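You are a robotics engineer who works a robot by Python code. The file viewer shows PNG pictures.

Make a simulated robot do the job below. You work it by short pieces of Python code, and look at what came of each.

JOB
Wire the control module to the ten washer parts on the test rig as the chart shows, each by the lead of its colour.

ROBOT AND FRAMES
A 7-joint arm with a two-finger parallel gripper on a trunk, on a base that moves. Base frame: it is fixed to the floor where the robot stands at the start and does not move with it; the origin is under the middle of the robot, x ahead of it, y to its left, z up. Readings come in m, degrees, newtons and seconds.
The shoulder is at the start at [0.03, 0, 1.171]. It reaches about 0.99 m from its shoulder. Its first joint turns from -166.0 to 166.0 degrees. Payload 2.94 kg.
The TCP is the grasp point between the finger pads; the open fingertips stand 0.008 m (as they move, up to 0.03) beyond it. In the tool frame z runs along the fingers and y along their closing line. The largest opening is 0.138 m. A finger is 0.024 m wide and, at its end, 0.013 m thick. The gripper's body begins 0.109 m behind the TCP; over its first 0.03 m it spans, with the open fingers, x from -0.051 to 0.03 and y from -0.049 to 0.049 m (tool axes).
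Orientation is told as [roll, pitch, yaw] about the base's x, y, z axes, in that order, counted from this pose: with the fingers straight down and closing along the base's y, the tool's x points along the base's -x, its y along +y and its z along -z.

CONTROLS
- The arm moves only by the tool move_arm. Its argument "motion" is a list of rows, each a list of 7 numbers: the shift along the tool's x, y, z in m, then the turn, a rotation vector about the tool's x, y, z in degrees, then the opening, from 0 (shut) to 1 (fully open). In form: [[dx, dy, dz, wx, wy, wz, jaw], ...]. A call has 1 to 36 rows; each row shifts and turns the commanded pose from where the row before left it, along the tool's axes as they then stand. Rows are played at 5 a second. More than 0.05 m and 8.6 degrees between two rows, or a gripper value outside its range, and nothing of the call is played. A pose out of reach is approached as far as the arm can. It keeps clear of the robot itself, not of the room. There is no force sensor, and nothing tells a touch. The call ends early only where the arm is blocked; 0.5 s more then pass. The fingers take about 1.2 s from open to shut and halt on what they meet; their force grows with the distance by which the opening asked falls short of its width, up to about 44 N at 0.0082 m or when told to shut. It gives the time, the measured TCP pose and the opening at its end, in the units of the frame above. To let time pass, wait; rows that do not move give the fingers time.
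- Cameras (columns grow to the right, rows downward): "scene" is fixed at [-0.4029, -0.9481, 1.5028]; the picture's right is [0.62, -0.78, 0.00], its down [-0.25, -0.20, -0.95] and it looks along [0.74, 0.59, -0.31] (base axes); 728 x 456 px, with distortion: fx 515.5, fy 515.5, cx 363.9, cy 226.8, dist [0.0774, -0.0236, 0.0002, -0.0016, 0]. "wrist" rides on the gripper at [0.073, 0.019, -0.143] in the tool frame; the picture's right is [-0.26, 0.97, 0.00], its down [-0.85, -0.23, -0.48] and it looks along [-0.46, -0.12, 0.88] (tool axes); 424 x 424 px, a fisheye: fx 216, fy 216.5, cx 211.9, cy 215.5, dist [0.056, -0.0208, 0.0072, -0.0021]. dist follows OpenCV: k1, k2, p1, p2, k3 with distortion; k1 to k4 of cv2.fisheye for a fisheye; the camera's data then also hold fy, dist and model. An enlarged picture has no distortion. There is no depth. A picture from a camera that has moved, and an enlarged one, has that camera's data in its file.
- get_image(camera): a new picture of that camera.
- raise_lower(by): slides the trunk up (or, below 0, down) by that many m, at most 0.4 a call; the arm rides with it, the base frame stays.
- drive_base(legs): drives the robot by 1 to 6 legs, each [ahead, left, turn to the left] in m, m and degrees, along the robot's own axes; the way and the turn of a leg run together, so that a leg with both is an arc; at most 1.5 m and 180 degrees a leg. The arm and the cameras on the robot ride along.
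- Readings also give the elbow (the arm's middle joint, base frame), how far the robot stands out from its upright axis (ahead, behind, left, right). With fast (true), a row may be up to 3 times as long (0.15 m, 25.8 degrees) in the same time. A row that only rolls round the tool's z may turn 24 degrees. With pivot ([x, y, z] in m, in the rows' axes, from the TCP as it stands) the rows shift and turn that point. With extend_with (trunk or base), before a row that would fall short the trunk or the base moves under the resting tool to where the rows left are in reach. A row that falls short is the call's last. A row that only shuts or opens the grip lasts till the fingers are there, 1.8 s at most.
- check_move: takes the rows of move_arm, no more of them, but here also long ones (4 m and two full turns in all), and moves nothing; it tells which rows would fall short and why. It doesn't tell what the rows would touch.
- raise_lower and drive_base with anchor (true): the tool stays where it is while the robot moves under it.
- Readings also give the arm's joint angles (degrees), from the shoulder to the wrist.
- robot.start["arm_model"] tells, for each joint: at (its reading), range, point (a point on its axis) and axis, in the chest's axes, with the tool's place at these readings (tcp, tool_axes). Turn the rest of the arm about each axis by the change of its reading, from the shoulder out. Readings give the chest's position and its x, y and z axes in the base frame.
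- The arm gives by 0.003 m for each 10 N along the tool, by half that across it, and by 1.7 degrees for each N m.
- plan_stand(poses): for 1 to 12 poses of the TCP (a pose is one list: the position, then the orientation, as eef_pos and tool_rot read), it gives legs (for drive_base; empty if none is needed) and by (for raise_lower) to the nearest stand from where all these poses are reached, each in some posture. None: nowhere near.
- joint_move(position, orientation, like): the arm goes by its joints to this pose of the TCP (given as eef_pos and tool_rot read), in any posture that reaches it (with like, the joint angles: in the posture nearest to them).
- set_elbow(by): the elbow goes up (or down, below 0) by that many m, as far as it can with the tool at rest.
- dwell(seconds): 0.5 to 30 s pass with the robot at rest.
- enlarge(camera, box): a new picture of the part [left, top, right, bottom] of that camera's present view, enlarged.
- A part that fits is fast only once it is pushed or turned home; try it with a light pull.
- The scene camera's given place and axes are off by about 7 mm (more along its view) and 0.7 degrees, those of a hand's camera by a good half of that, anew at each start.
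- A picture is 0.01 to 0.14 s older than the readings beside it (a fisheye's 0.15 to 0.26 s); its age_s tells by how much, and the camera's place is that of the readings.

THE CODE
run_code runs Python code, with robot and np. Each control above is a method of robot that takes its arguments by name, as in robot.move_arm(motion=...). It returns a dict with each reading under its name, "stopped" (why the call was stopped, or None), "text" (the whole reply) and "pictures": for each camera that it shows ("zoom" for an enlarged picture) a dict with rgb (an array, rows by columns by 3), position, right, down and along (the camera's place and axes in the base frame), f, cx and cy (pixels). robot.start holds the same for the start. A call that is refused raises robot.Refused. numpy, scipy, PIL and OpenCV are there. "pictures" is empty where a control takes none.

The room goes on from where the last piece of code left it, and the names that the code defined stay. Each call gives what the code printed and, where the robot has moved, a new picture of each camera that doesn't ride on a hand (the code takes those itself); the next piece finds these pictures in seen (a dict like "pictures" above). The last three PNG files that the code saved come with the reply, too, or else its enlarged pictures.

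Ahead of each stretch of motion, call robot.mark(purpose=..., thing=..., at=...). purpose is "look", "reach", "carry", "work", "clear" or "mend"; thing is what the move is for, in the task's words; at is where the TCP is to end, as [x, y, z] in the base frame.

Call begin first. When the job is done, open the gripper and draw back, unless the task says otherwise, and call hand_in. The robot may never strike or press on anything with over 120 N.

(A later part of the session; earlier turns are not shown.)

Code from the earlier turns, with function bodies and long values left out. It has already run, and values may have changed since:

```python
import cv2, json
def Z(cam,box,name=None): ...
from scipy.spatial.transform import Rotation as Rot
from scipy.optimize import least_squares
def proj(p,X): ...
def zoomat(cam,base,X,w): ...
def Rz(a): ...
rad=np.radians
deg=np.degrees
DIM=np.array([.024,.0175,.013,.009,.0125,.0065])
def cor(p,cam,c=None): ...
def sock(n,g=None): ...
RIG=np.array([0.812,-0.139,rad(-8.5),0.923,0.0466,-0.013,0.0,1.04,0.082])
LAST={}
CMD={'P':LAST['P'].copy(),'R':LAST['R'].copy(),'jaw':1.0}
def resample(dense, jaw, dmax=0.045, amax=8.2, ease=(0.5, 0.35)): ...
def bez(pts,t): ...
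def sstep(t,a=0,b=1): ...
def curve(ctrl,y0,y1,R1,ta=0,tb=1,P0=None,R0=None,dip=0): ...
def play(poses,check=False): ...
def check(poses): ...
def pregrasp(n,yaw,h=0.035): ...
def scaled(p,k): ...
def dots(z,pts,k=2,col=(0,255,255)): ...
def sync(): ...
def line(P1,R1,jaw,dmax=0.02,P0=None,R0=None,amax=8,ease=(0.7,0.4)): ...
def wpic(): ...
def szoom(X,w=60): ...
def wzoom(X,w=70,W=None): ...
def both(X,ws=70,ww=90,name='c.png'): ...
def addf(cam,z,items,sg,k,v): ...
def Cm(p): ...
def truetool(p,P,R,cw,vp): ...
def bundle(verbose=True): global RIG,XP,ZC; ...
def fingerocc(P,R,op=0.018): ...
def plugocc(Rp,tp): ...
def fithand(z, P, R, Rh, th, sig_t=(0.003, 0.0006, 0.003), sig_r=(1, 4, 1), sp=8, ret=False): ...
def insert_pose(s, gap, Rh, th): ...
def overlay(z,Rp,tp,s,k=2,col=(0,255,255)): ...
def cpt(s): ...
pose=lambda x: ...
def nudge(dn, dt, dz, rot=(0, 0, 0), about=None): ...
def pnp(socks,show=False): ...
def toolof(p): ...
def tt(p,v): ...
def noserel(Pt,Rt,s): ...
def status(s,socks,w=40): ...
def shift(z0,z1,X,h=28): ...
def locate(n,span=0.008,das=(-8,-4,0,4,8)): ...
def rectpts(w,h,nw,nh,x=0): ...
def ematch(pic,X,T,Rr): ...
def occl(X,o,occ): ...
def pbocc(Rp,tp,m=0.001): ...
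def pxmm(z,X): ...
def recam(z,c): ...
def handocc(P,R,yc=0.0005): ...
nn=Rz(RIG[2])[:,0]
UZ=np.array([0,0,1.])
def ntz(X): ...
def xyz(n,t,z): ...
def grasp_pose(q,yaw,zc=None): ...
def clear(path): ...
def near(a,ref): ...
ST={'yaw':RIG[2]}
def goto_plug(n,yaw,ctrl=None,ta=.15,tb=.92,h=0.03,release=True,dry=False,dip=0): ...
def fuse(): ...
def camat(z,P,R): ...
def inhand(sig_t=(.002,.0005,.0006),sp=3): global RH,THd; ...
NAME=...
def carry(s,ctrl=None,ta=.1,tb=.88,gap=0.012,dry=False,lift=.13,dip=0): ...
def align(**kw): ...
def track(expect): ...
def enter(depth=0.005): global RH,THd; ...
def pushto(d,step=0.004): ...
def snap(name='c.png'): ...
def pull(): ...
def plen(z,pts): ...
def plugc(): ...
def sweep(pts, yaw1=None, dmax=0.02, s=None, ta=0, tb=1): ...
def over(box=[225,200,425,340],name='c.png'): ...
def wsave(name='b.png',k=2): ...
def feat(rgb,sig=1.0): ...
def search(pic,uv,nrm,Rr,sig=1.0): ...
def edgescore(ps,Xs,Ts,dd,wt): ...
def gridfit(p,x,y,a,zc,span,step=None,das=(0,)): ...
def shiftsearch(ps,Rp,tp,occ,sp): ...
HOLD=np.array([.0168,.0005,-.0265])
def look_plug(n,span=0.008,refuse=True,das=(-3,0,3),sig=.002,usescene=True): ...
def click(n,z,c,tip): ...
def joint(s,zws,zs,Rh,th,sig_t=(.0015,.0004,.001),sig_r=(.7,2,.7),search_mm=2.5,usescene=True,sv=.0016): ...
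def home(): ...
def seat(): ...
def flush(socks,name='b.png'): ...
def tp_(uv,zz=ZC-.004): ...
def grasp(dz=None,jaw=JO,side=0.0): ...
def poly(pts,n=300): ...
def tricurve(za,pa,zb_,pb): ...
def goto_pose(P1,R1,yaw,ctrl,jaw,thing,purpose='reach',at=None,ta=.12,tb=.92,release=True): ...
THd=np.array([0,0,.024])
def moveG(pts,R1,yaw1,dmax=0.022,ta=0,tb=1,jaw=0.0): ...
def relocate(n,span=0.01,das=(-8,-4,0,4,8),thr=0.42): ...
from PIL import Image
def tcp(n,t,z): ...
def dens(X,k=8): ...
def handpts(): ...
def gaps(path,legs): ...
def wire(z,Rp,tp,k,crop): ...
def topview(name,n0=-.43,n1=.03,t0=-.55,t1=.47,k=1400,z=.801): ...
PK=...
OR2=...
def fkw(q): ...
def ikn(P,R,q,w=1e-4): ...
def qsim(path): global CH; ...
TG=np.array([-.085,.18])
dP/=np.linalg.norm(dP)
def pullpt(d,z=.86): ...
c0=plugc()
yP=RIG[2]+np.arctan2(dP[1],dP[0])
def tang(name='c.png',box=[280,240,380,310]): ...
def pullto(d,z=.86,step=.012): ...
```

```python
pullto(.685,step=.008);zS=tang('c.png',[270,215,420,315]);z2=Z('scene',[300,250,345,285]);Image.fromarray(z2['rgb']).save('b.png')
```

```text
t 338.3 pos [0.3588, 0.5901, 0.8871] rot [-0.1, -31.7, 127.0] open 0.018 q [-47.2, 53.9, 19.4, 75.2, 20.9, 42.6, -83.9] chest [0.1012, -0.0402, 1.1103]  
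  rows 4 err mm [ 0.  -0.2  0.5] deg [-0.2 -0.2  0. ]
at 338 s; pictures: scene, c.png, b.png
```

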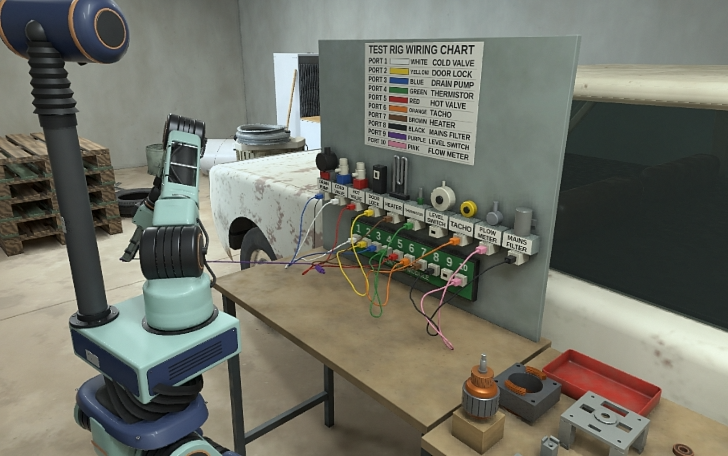

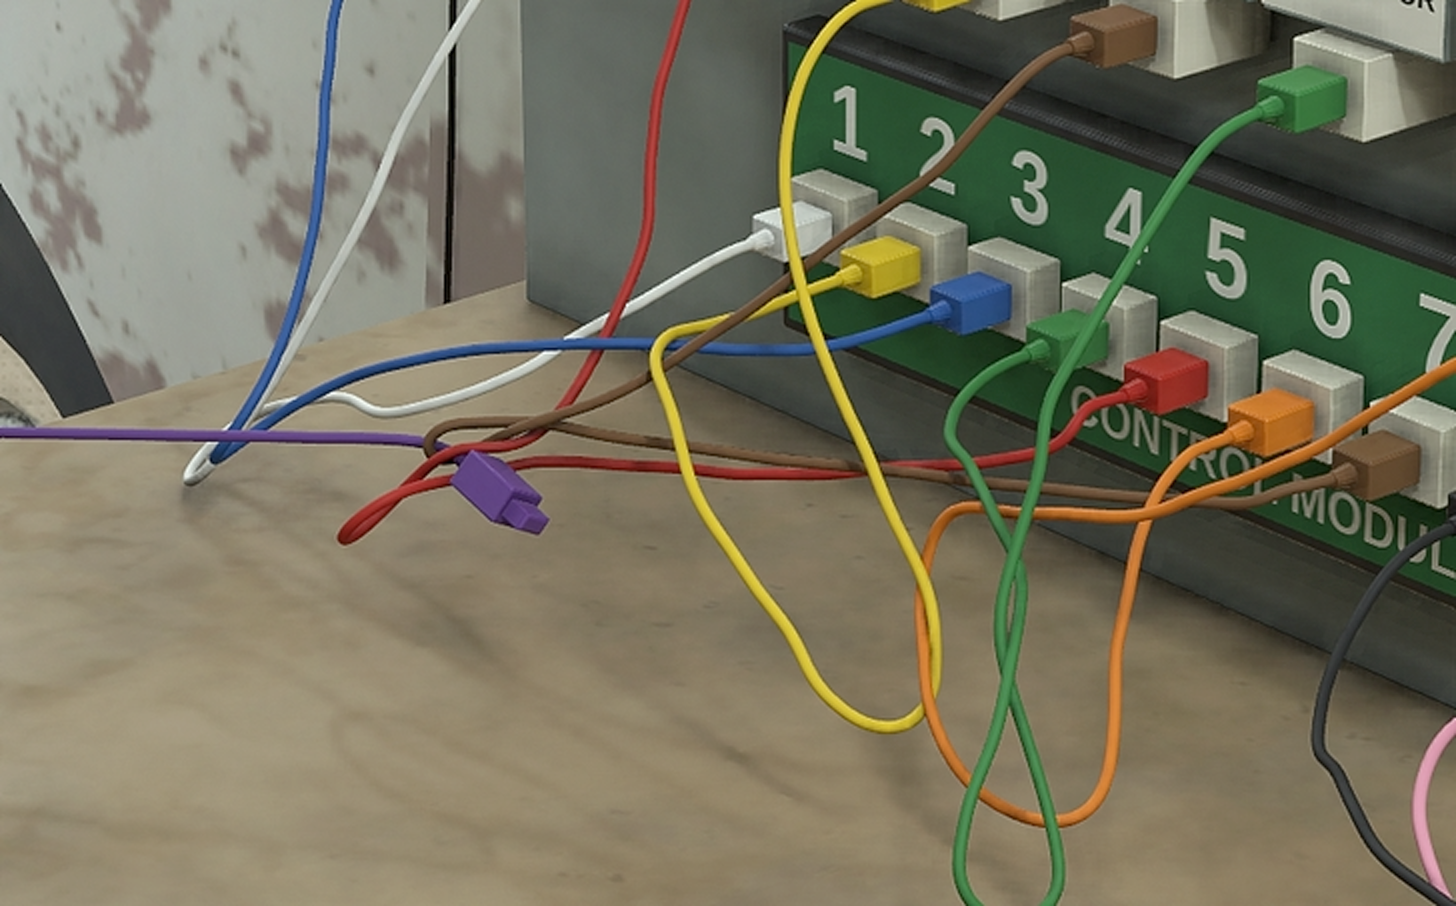

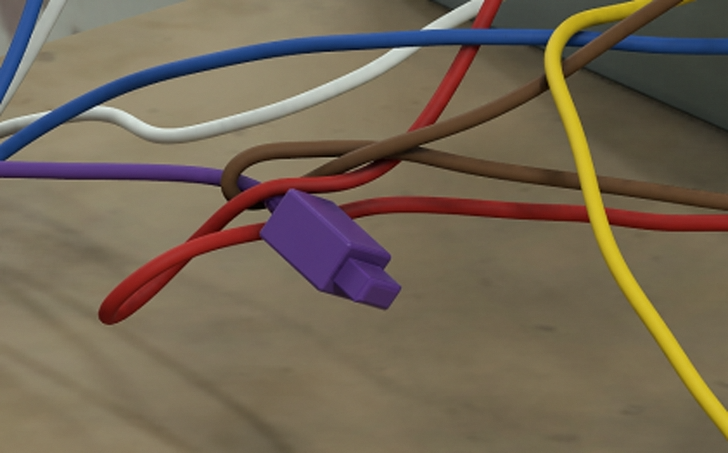

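```python
def load(): e=LAST['P']-CMD['P'];d=Rz(yP)[:,0];print('give along pull mm',round(-e@d*1e3,1))
pullto(.705,step=.006);load();zS=tang('c.png',[270,215,420,315]);z2=Z('scene',[295,248,340,283]);Image.fromarray(z2['rgb']).save('b.png')
```

```text
t 339.5 pos [0.3498, 0.6062, 0.887] rot [-0.1, -31.4, 126.9] open 0.018 q [-49.5, 55.1, 18.7, 72.6, 20.3, 43.0, -81.7] chest [0.1013, -0.0403, 1.1103]  
  rows 4 err mm [ 3.  -0.1  0.4] deg [-0.4 -0.4 -0.1]
give along pull mm 1.9
at 340 s; pictures: scene, c.png, b.png
```

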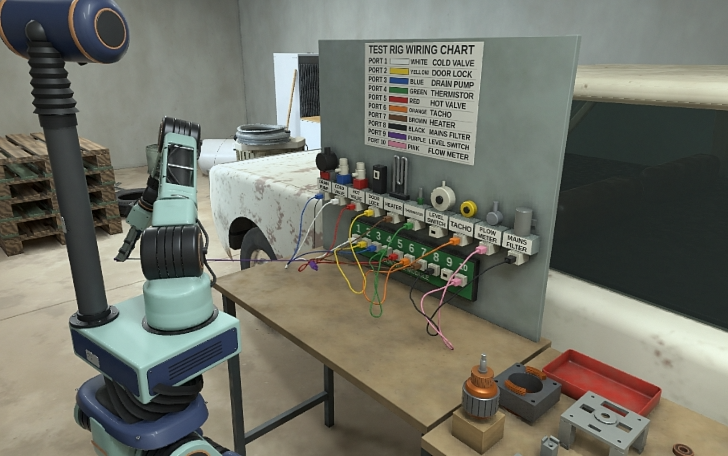

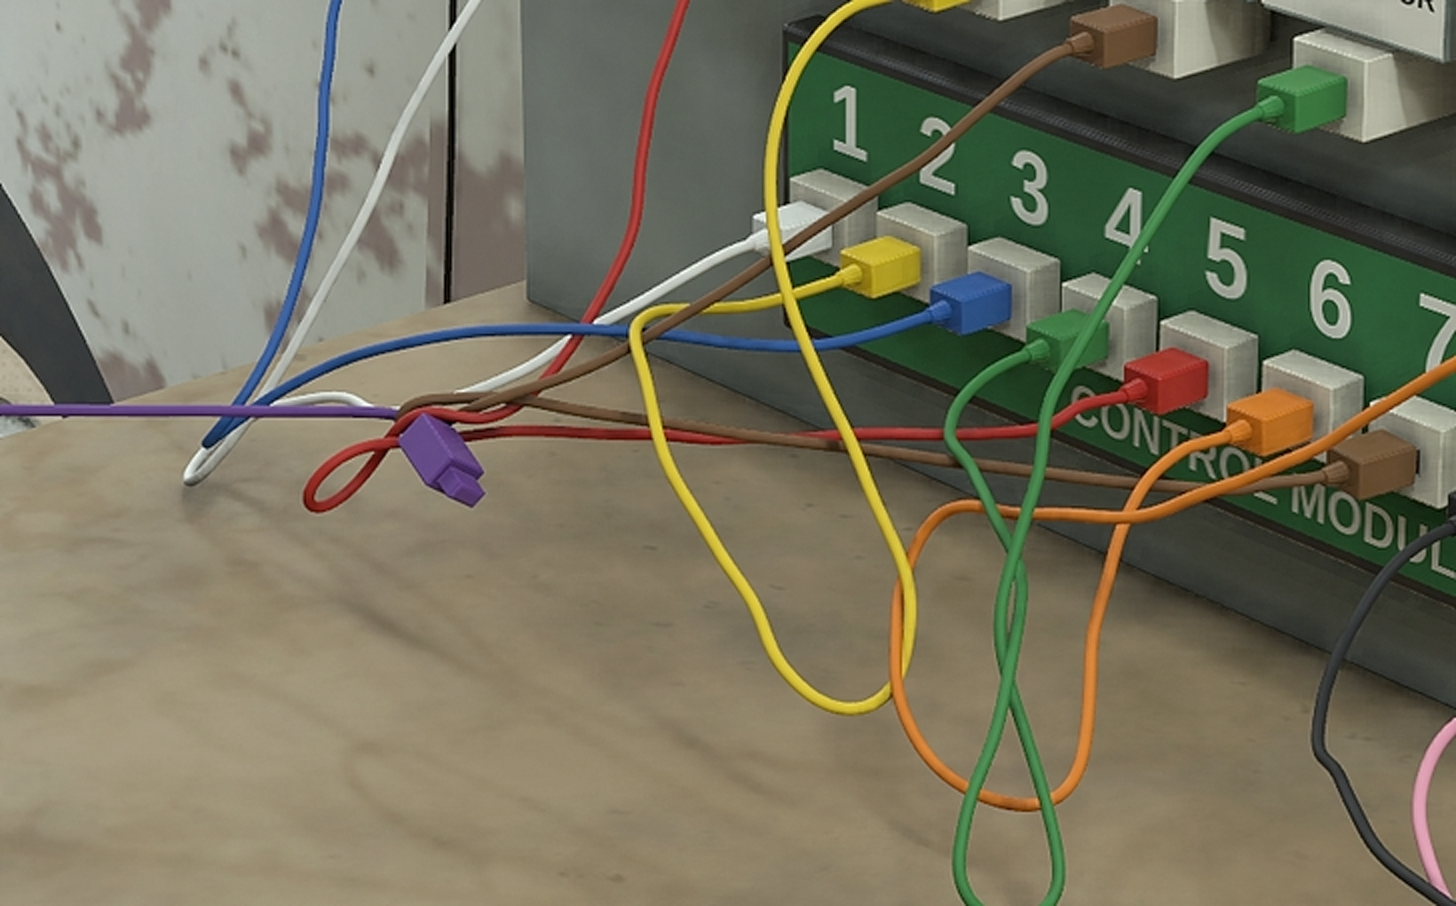

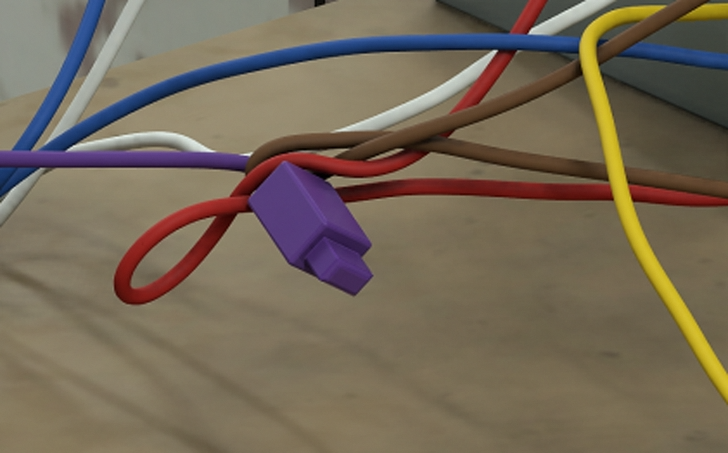

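```python
flush(['P7','U5','P5','U3','P3'],'b.png')
Image.fromarray(np.hstack([szoom(sock('P7')-nn*.01,35)['rgb'],szoom(sock('P5')-nn*.01,35)['rgb']])).save('a.png')
```

```text
P7 brown n offset mm [-3.41  0.03  1.11]
U5 brown n offset mm [-1.12  0.    0.23]
P5 red n offset mm [-0.39  0.    0.06]
U3 red n offset mm [-0.39 -0.   -0.11]
P3 blue n offset mm [-0.67  0.    0.07]
at 340 s; pictures: b.png, a.png
```

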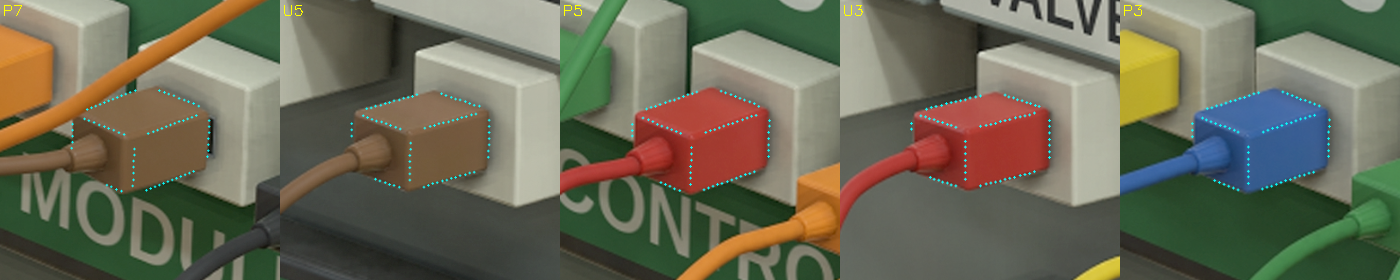

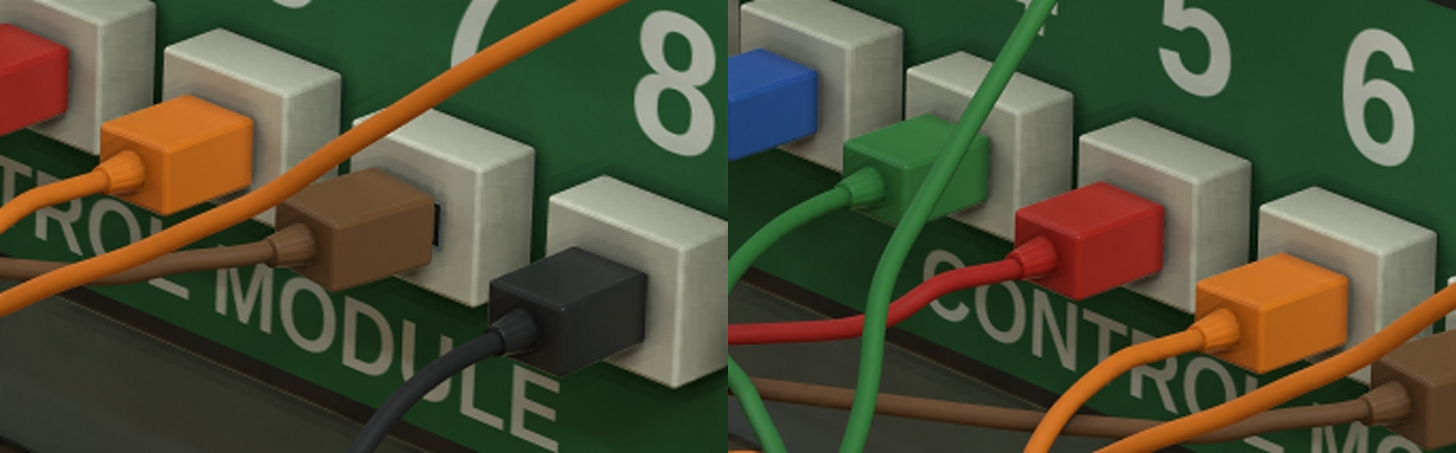

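```python
ST['yaw']=yP
robot.mark(purpose="mend",thing="purple lead, eased back to take the load off the brown lead",at=tcp(-.40,.40,.90).tolist())
sweep([pullpt(.60),xyz(-.47,.50,.87),xyz(-.40,.40,.90)],yaw1=rad(85),dmax=0.026,ta=.3,tb=1.0)
flush(['P7','U5','P5','U3','P3'],'b.png');zS=tang('c.png',[270,215,420,315])
```

```text
15 rows
max n, min z {'wrist': (np.float64(-0.327), np.float64(1.057)), 'body': (np.float64(-0.328), np.float64(0.95)), 'cam': (np.float64(-0.379), np.float64(0.947)), 'tip': (np.float64(-0.374), np.float64(0.845))}
check: every row is in reach
t 343.2 pos [0.485, 0.3077, 0.9272] rot [-0.2, -32.1, 85.3] open 0.018 q [-7.6, 25.4, 27.0, 122.9, 45.2, 20.5, -95.7] chest [0.1013, -0.0402, 1.1104]  
  rows 15 err mm [1.4 0.7 0.6] deg [ 0.1 -0.2  0.2]
P7 brown n offset mm [-2.33  0.02  0.62]
U5 brown n offset mm [-1.06  0.    0.21]
P5 red n offset mm [-0.31  0.    0.03]
U3 red n offset mm [-0.39 -0.   -0.13]
P3 blue n offset mm [-0.71  0.    0.06]
at 343 s; pictures: scene, b.png, c.png
```

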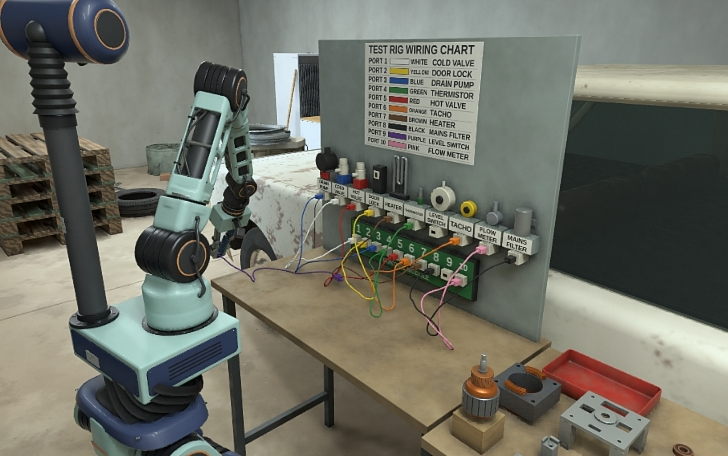

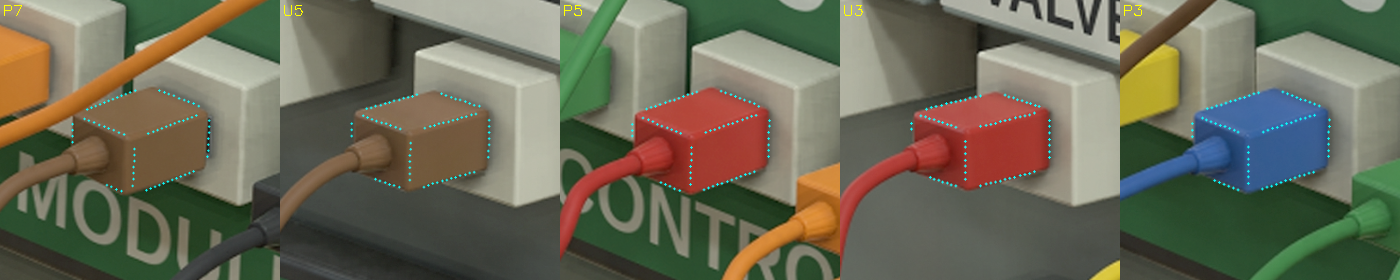

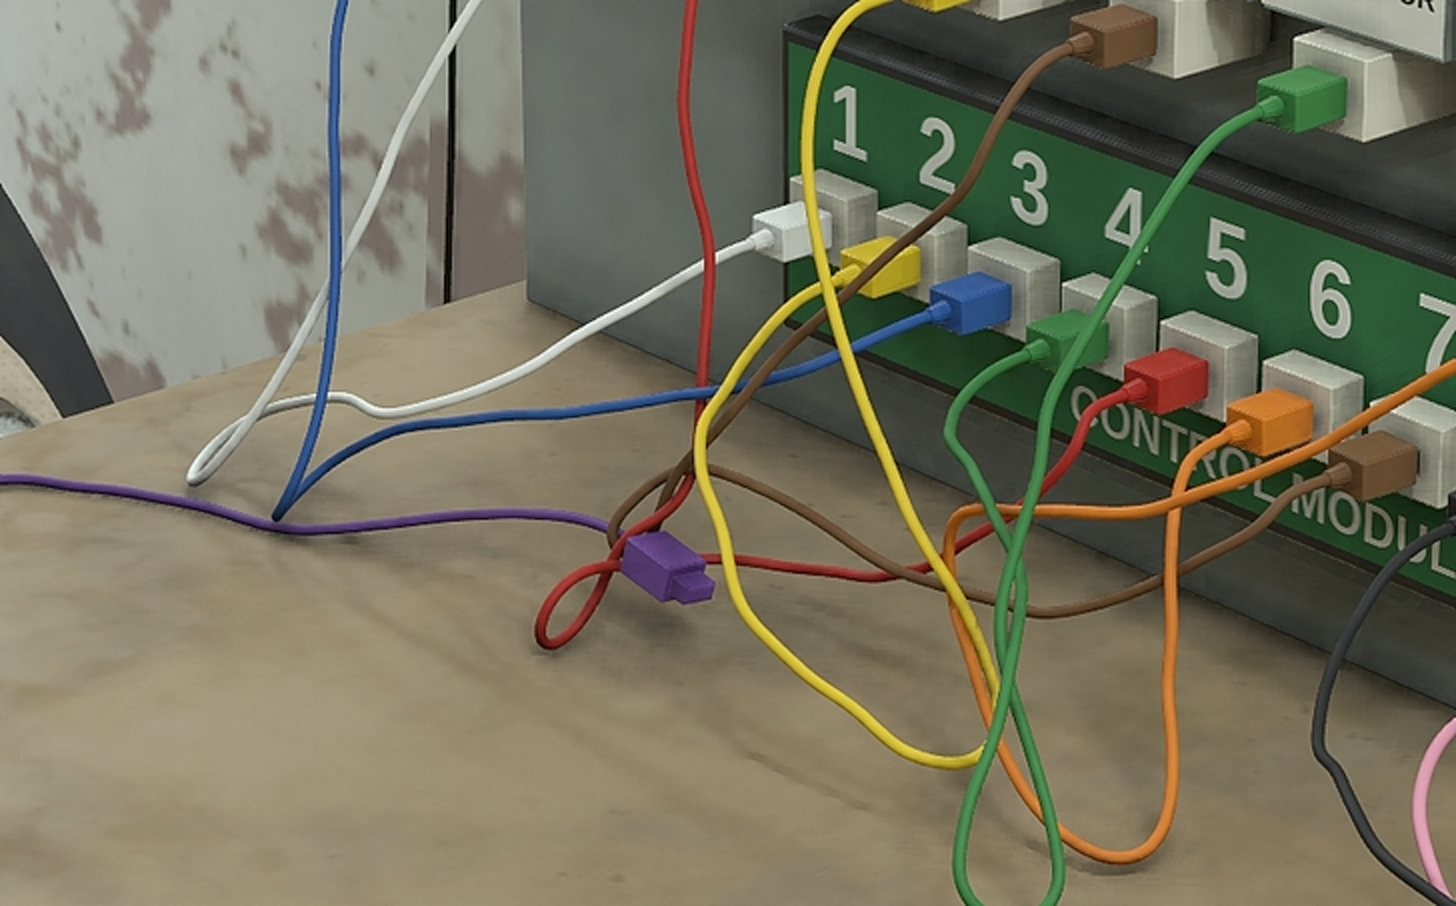

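```python
sweep([xyz(-.34,.31,.905),xyz(-.31,.19,.905)],yaw1=RIG[2]+rad(72),dmax=0.026,s='P9',ta=0,tb=1.0)
W=wpic();wsave('a.png');zS=tang('c.png',[305,250,365,300])
zW=zoomat('wrist',W,xyz(-.13,.17,.83),160);Image.fromarray((255*(cv2.resize(zW['rgb'],None,fx=2,fy=2,interpolation=cv2.INTER_CUBIC)/255.)**.8).astype(np.uint8)).save('b.png')
```

```text
10 rows
max n, min z {'wrist': (np.float64(-0.299), np.float64(1.098)), 'body': (np.float64(-0.271), np.float64(0.99)), 'cam': (np.float64(-0.352), np.float64(0.987)), 'tip': (np.float64(-0.286), np.float64(0.885))}
check: every row is in reach
t 345.6 pos [0.5319, 0.0879, 0.9312] rot [-0.3, -32.4, 62.8] open 0.018 q [22.7, 17.0, 24.6, 134.6, 58.4, 25.4, -115.5] chest [0.1014, -0.0402, 1.1102]  
  rows 10 err mm [-0.4  1.1 -0.4] deg [ 0.2 -0.4 -0.1]
at 346 s; pictures: scene, a.png, c.png, b.png
```

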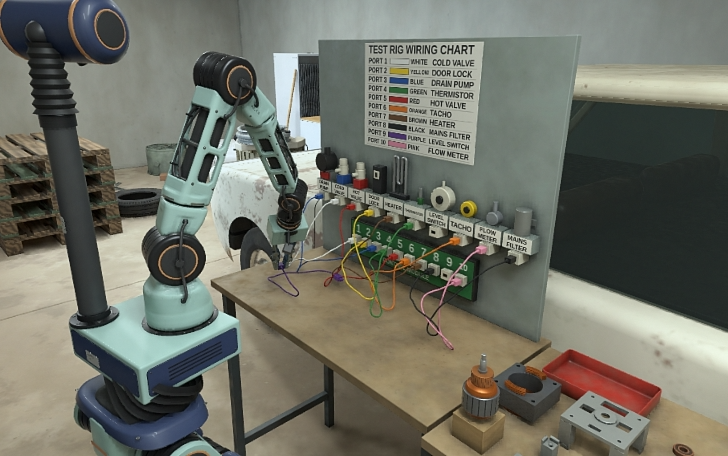

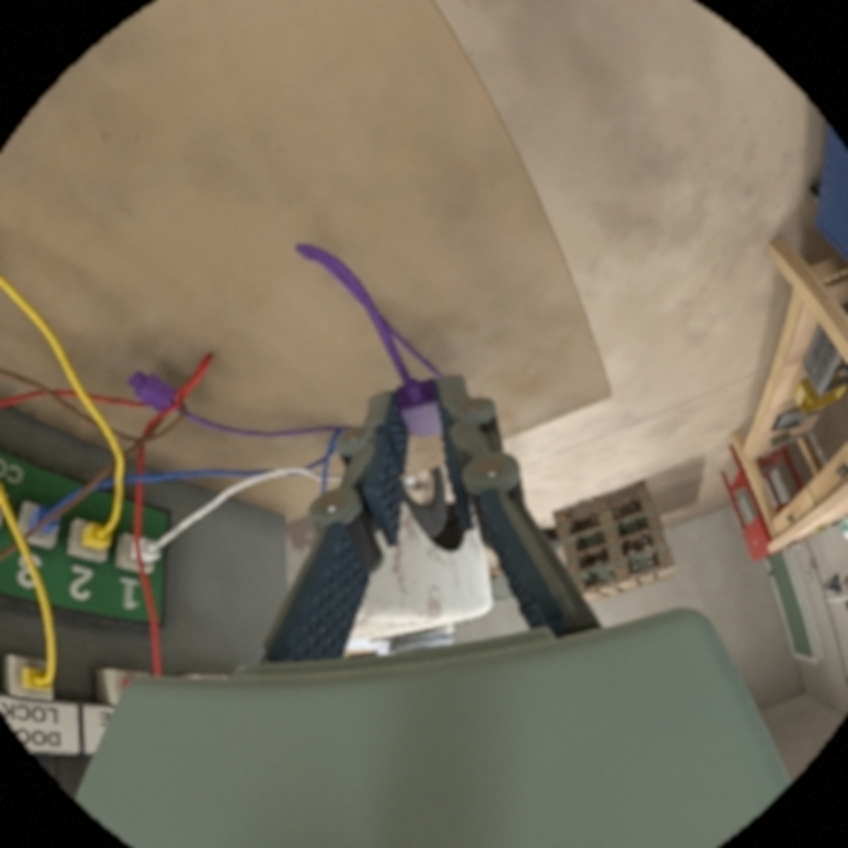

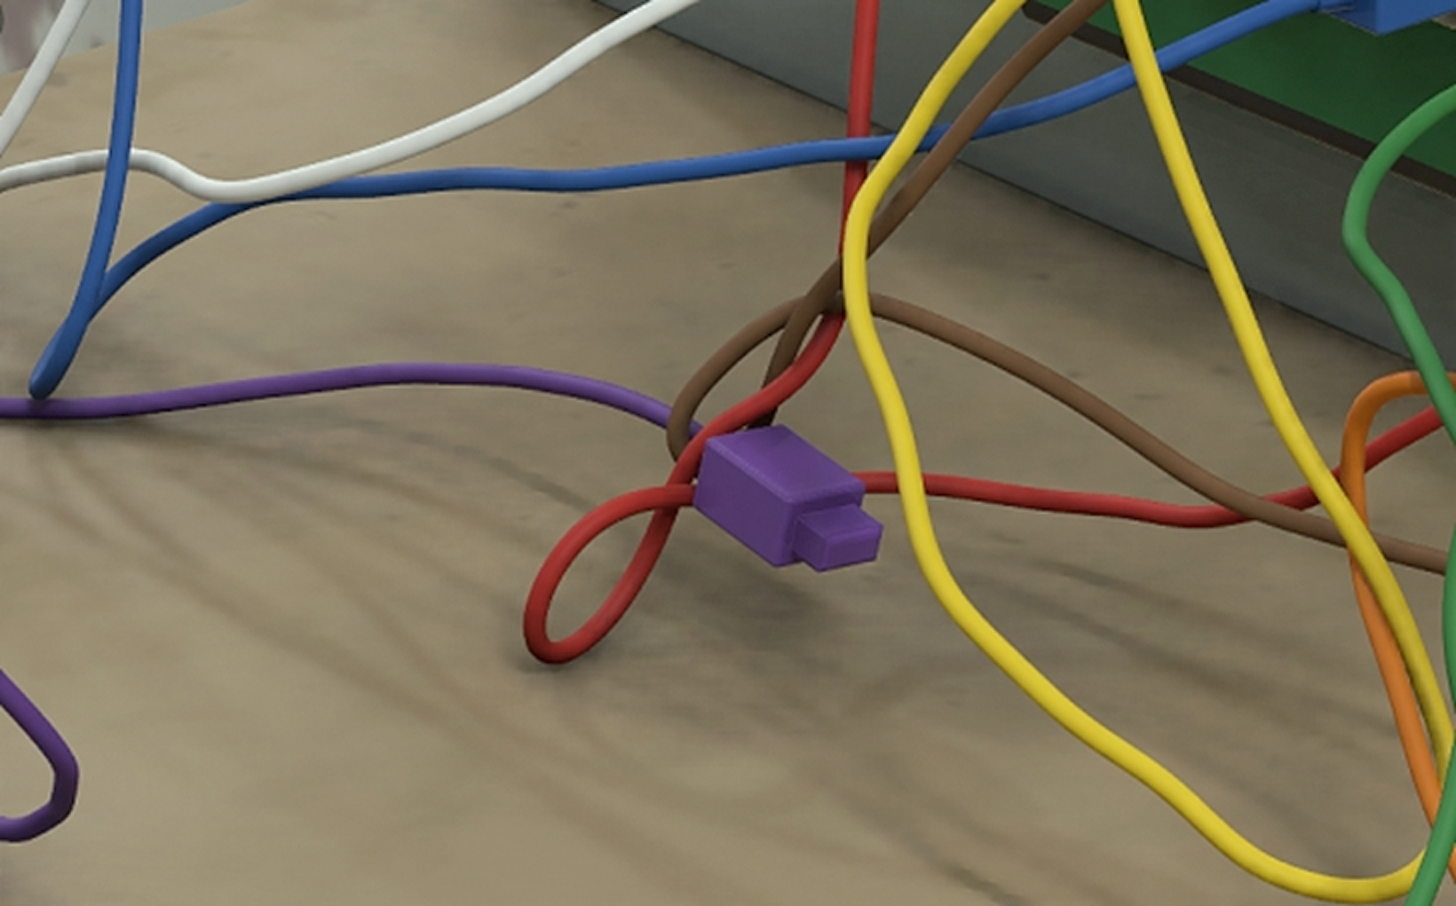

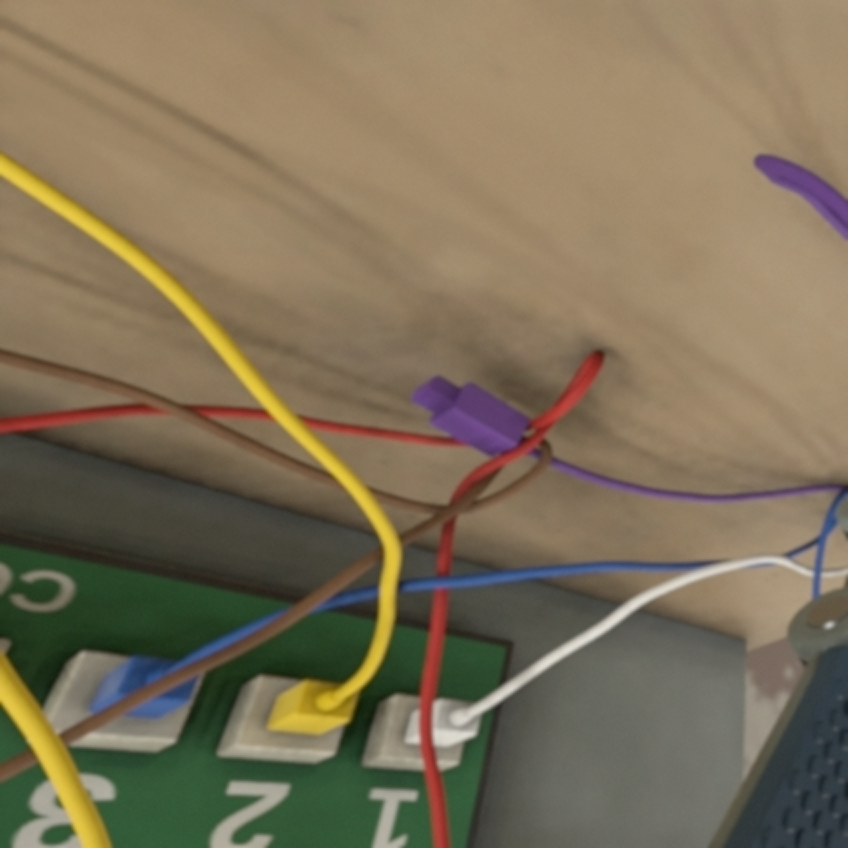

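```python
zSc=cor(zS,'scene');hb=np.array(DIM[:3])/2;nt=DIM[0]/2+DIM[3]
# plug frame: x nose, y left, z up. seen from the nose, picture-left is the plug's right (-y)
S=[((nt,0,0),(850,548)),((-hb[0],hb[1],hb[2]),(772,425)),((hb[0],-hb[1],hb[2]),(790,500)),((hb[0],hb[1],hb[2]),(865,481)),((hb[0],-hb[1],-hb[2]),(777,567)),((-hb[0],-hb[1],hb[2]),(710,440)),((-hb[0],-hb[1],-hb[2]),(693,503))]
Wp=[((nt,0,0),(424,388)),((0,0,0),(485,420)),((-hb[0],0,0),(520,437))]
def fit6(S,zs,Wp,zw,x0):
    def f(x):
        R=Rz(RIG[2])@Rot.from_euler('ZYX',x[3:]).as_matrix();c=xyz(*x[:3])
        return np.r_[(proj(zs,np.array([a for a,b in S])@R.T+c)-np.array([b for a,b in S])/2).ravel(),(proj(zw,np.array([a for a,b in Wp])@R.T+c)-np.array([b for a,b in Wp])/2).ravel()]
    s=least_squares(f,x0,x_scale=[1e-3]*3+[.02]*3);print(np.round(s.x[:3],4),'yaw,pitch,roll',np.round(deg(s.x[3:]),1),'res',np.round(s.fun,1));return s.x
x2=fit6(S,zSc,Wp,zW,[-.13,.17,.83,rad(-110),.2,0])
print('yellow P2 leg');YP=tricurve(zSc,np.array([(1000,10),(920,110),(860,210),(865,330),(905,460),(930,570),(1020,680),(1150,775)])/2,zW,np.array([(335,698),(375,665),(388,600),(388,530),(340,470),(270,400),(200,310),(120,240),(0,160)])/2)
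print('red up');RU=tricurve(zSc,np.array([(865,10),(855,180),(835,330),(790,390),(710,440),(665,520),(610,620),(555,660)])/2,zW,np.array([(440,845),(428,720),(440,600),(455,500),(490,465),(535,435),(575,400),(600,355)])/2)
print('red low');RL=tricurve(zSc,np.array([(880,482),(1000,497),(1200,517),(1300,495)])/2,zW,np.array([(455,440),(380,432),(290,418),(170,408),(0,425)])/2)
print('brown');BU=tricurve(zSc,np.array([(1090,10),(1000,90),(900,210),(820,290),(770,400)])/2,zW,np.array([(0,775),(150,695),(290,615),(380,550),(450,510),(495,475)])/2)
```

```text
[-0.1245  0.1545  0.826 ] yaw,pitch,roll [-89.1   8.8  -6.2] res [ 2.8 -1.7  3.8 -2.9  0.6 -0.9  1.3 -0.9  0.5 -1.  -3.3 -1.3 -1.2  0.5  4.6 -6.3  3.  -6.   0.8 -5.9]
yellow P2 leg
[500.   5.] [0.774  0.035  0.8987] [-0.068  0.162  0.899] 0.1
[460.  55.] [0.7432 0.0272 0.8914] [-0.097  0.149  0.891] 0.1
[430. 105.] [0.7171 0.0184 0.8837] [-0.121  0.136  0.884] 0.1
[432. 165.] [ 0.6895 -0.0064  0.8775] [-0.144  0.107  0.877] 0.0
[452. 230.] [ 0.6716 -0.0303  0.8669] [-0.158  0.081  0.867] 0.1
[465. 285.] [ 0.6483 -0.0555  0.8629] [-0.177  0.052  0.863] 0.0
[510. 340.] [ 0.6528 -0.072   0.8492] [-0.17   0.037  0.849] 2.5
[575. 388.] [ 0.6797 -0.0782  0.8257] [-0.142  0.035  0.826] 4.1
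red up
[432.   5.] [0.7506 0.046  0.9028] [-0.093  0.169  0.903] 0.2
[428.  90.] [0.7418 0.0408 0.8754] [-0.1    0.162  0.875] 0.1
[418. 165.] [0.7369 0.0416 0.8483] [-0.105  0.162  0.848] 0.1
[395. 195.] [0.7313 0.047  0.8375] [-0.112  0.167  0.838] 0.1
[355. 220.] [0.7174 0.0535 0.8307] [-0.127  0.171  0.831] 0.1
[332. 260.] [0.7151 0.0622 0.8139] [-0.13   0.179  0.814] 0.1
[305. 310.] [0.7043 0.0655 0.7978] [-0.141  0.181  0.798] 0.2
[278. 330.] [0.6917 0.0642 0.7977] [-0.154  0.177  0.798] 3.3
red low
[440. 241.] [0.7434 0.035  0.8228] [-0.098  0.157  0.823] 3.7
[500. 248.] [0.7837 0.0428 0.8006] [-0.059  0.171  0.801] 0.8
[600. 258.] [0.8044 0.0137 0.797 ] [-0.034  0.146  0.797] 0.0
[650. 248.] [ 0.7801 -0.0279  0.8218] [-0.051  0.101  0.822] 0.0
brown
[545.   5.] [ 0.7523 -0.0032  0.9148] [-0.083  0.121  0.915] 0.0
[500.  45.] [0.7435 0.0095 0.8996] [-0.094  0.132  0.9  ] 0.0
[450. 105.] [0.7366 0.0262 0.8752] [-0.103  0.147  0.875] 0.0
[410. 145.] [0.7304 0.0392 0.8586] [-0.111  0.159  0.859] 0.1
[385. 200.] [0.7284 0.047  0.8411] [-0.115  0.166  0.841] 4.6
at 346 s; pictures: none, as the robot has not moved
```

```python
inhand()
GR=[xyz(*q) for q in[(-.05,-.042,1.02),(-.10,-.04,.98),(-.15,-.035,.90),(-.19,-.04,.83),(-.21,-.05,.805)]]
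ctrl=[tcp(-.29,.05,.905),tcp(-.28,-.10,.91),tcp(-.22,-.17,.915),tcp(-.09,-.168,.906)]
path=carry('P9',ctrl=ctrl,ta=.1,tb=.75,dry=True);qsim(path);gaps(path,{'orange':OR2,'green':GR,'pink':PK[:7]})
```

```text
in hand [ 16.6   0.9 -26.3] [-0.2  1.  -0.2]
19 rows 63 -> -9
max n, min z {'wrist': (np.float64(-0.138), np.float64(1.098)), 'body': (np.float64(-0.055), np.float64(0.992)), 'cam': (np.float64(-0.175), np.float64(0.988)), 'tip': (np.float64(-0.014), np.float64(0.888))}
check: every row is in reach
[  24.   17.   23.  134.   57.   27. -115.]
[  33.   15.   18.  136.   56.   32. -121.]
[  40.   14.   12.  136.   60.   32. -121.]
[  43.   16.    8.  132.   64.   28. -115.]
[ 38.  21.   5. 124.  67.  18. -98.]
[ 23.  30.  -7. 110.  59.  16. -73.]
[ 17.  37. -14.  98.  54.  21. -63.]
[ 17.  37. -14.  98.  54.  21. -63.]
[-0.31   0.177  0.905] {'orange': 206, 'green': 209, 'pink': 382}
[-0.308  0.148  0.906] {'orange': 190, 'green': 195, 'pink': 359}
[-0.305  0.12   0.906] {'orange': 177, 'green': 177, 'pink': 337}
[-0.3    0.091  0.907] {'orange': 165, 'green': 160, 'pink': 322}
[-0.295  0.062  0.907] {'orange': 151, 'green': 139, 'pink': 302}
[-0.288  0.033  0.908] {'orange': 138, 'green': 120, 'pink': 284}
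[-0.28   0.004  0.909] {'orange': 128, 'green': 105, 'pink': 268}
[-0.27  -0.024  0.909] {'orange': 122, 'green': 92, 'pink': 250}
[-0.257 -0.052  0.91 ] {'orange': 114, 'green': 82, 'pink': 228}
[-0.241 -0.078  0.91 ] {'orange': 102, 'green': 73, 'pink': 202}
[-0.222 -0.102  0.911] {'orange': 89, 'green': 74, 'pink': 175}
[-0.199 -0.122  0.911] {'orange': 77, 'green': 80, 'pink': 148}
[-0.174 -0.139  0.91 ] {'orange': 67, 'green': 85, 'pink': 123}
[-0.147 -0.152  0.91 ] {'orange': 53, 'green': 94, 'pink': 103}
[-0.119 -0.161  0.909] {'orange': 37, 'green': 94, 'pink': 89}
[-0.091 -0.165  0.907] {'orange': 19, 'green': 94, 'pink': 80}
[-0.062 -0.167  0.906] {'orange': 6, 'green': 91, 'pink': 76}
[-0.043 -0.168  0.905] {'orange': 4, 'green': 91, 'pink': 74}
[-0.032 -0.168  0.904] {'orange': 3, 'green': 89, 'pink': 75}
at 346 s; pictures: scene, b.png
```

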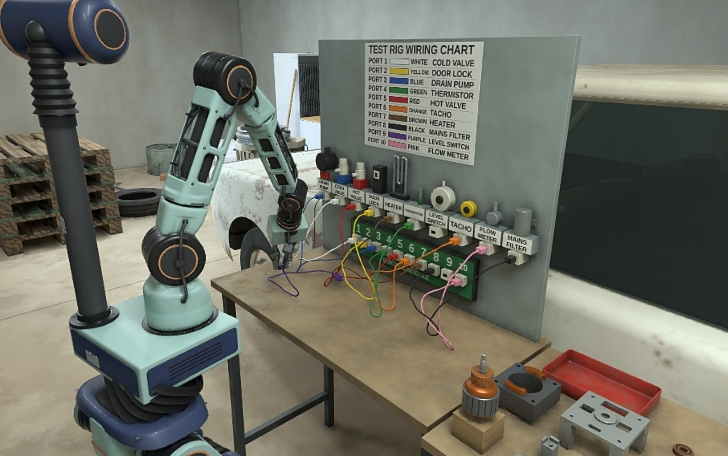

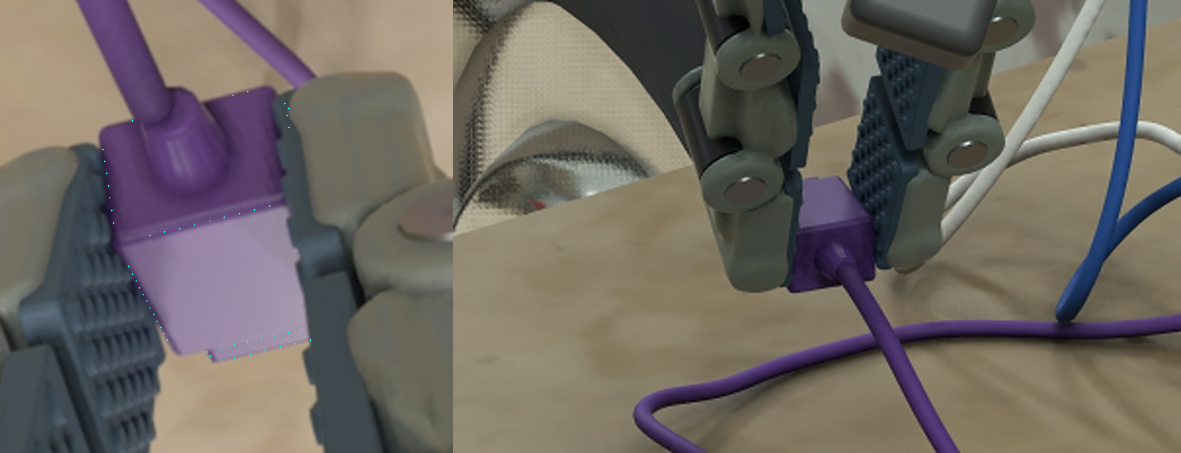

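```python
robot.mark(purpose="carry",thing="purple lead's plug to "+NAME['P9'],at=path[-1][0].tolist())
play(path[:11]);rest=path[11:]
zS=tang('c.png',[280,235,440,335]);z2=Z('scene',[310,255,365,300]);Image.fromarray(z2['rgb']).save('b.png');wsave('a.png')
```

```text
t 348.3 pos [0.5638, -0.2054, 0.938] rot [-0.1, -33.0, 16.2] open 0.018 q [43.0, 17.7, 8.4, 130.4, 66.6, 24.8, -111.7] chest [0.1012, -0.04, 1.1102]  
  rows 11 err mm [0.2 0.4 1.2] deg [-0.1 -0.4 -0.1]
at 348 s; pictures: scene, c.png, b.png, a.png
```

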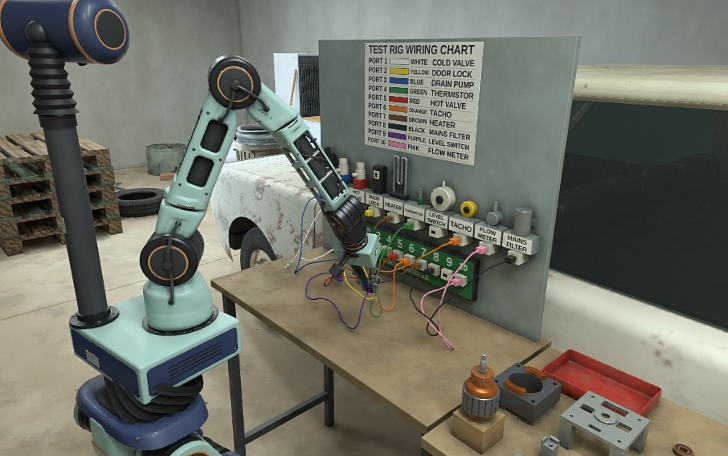

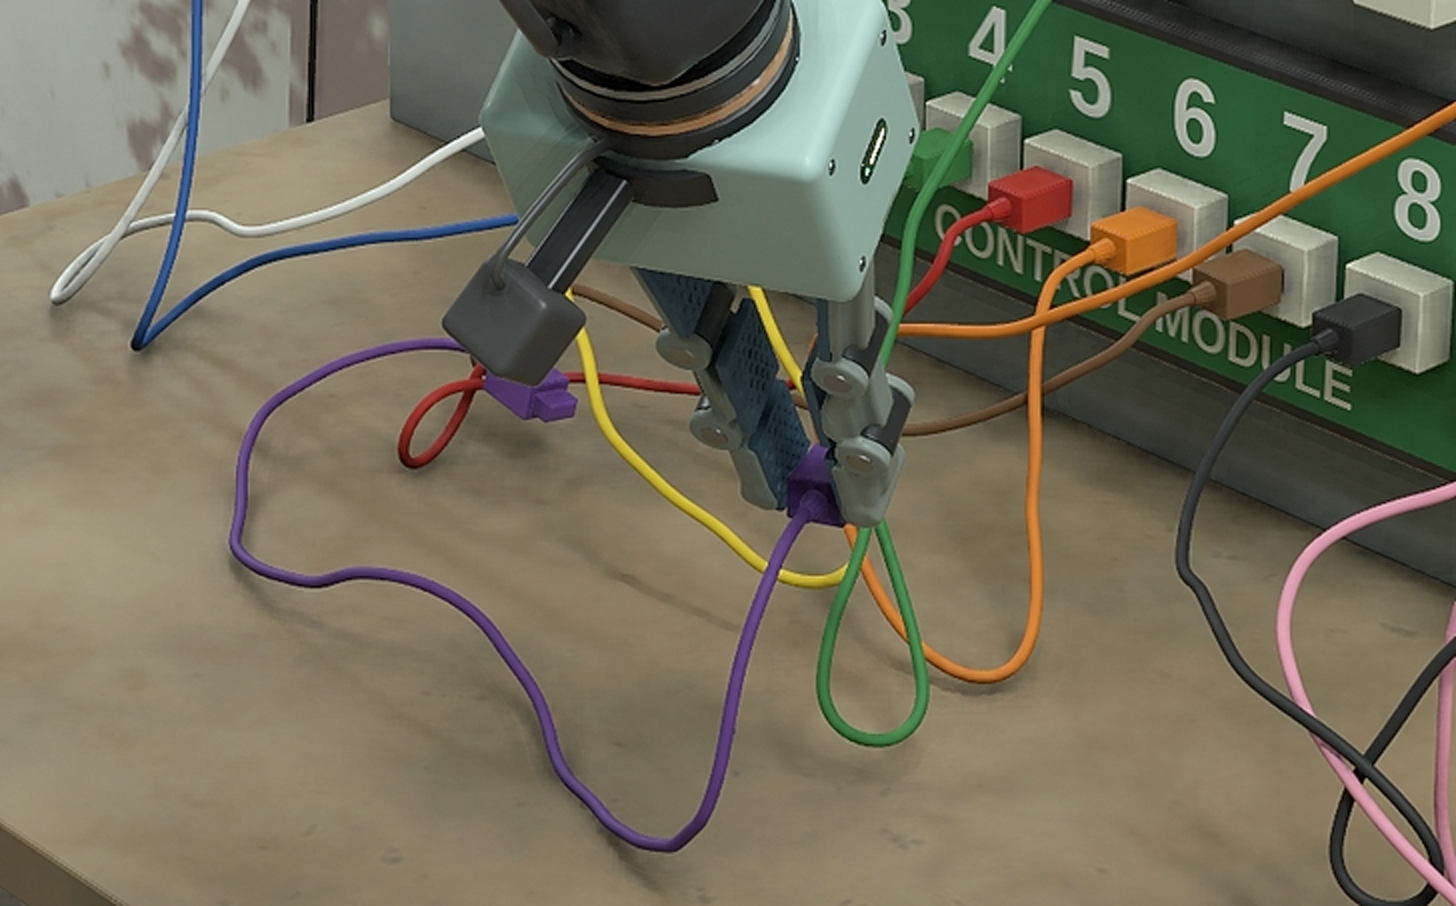

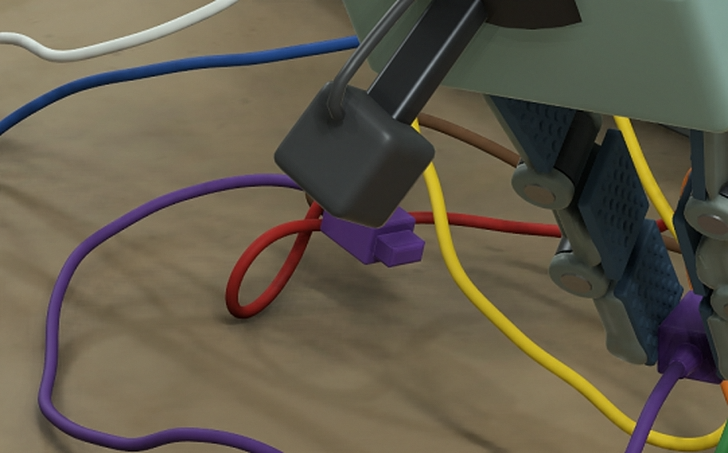

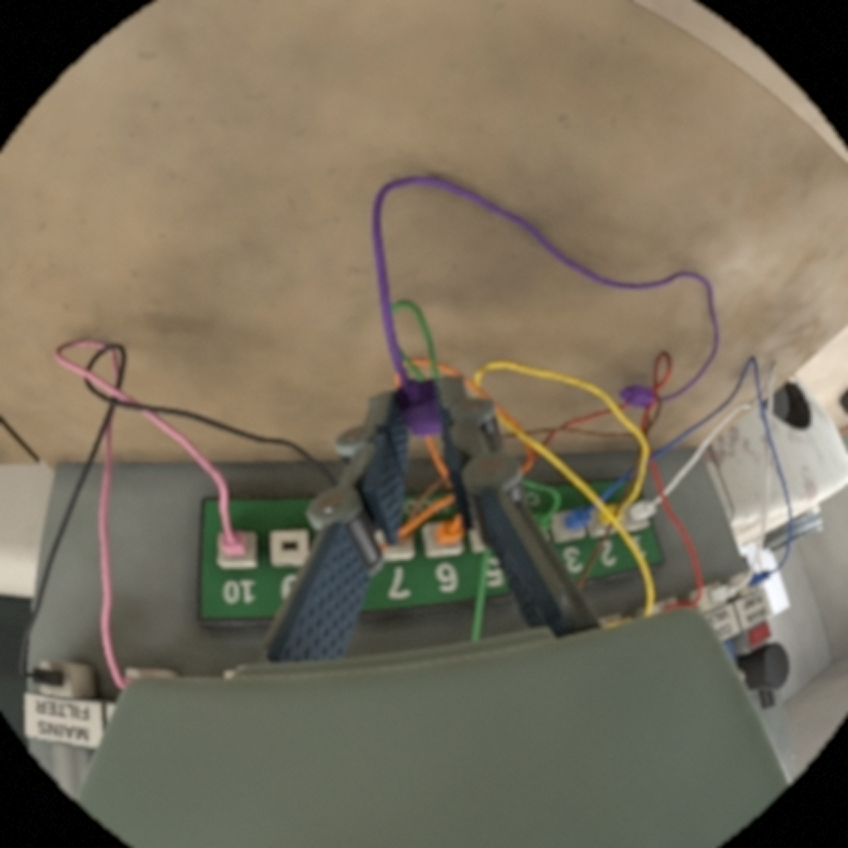

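```python
ST['thing']="purple lead's plug in "+NAME['P9'];ST['s']='P9'
play(rest);ST['yaw']=RIG[2]
J=align(sig_t=(.0008,.00015,.0005),sig_r=(.4,1.2,.4),search_mm=0.3);zS=tang('a.png',[300,225,480,345])
```

```text
t 350.3 pos [0.7393, -0.2941, 0.9305] rot [0.5, -32.9, -9.4] open 0.018 q [17.9, 37.2, -11.8, 97.8, 51.8, 20.7, -61.2] chest [0.1014, -0.0401, 1.1102]  
  rows 8 err mm [0.8 0.1 0.2] deg [ 0.2  0.  -0. ]
P9 nose mm [-13.18   0.89   0.54] ang [ 0.2 -1.3  0.2] | v [ 0.3  0.1 -0.4] [-0.04  0.08  0.03] | hand [-0.3  0.1 -0.1] [ 0.  -1.2  0.2] n [('s', 19), ('s', 1), ('s', 28), ('p', 33), ('q', 6)]
  true-cmd [-1.   0.7  0.1] in hand [ 16.3   0.9 -26.4]
at 350 s; pictures: scene, c.png, a.png
```

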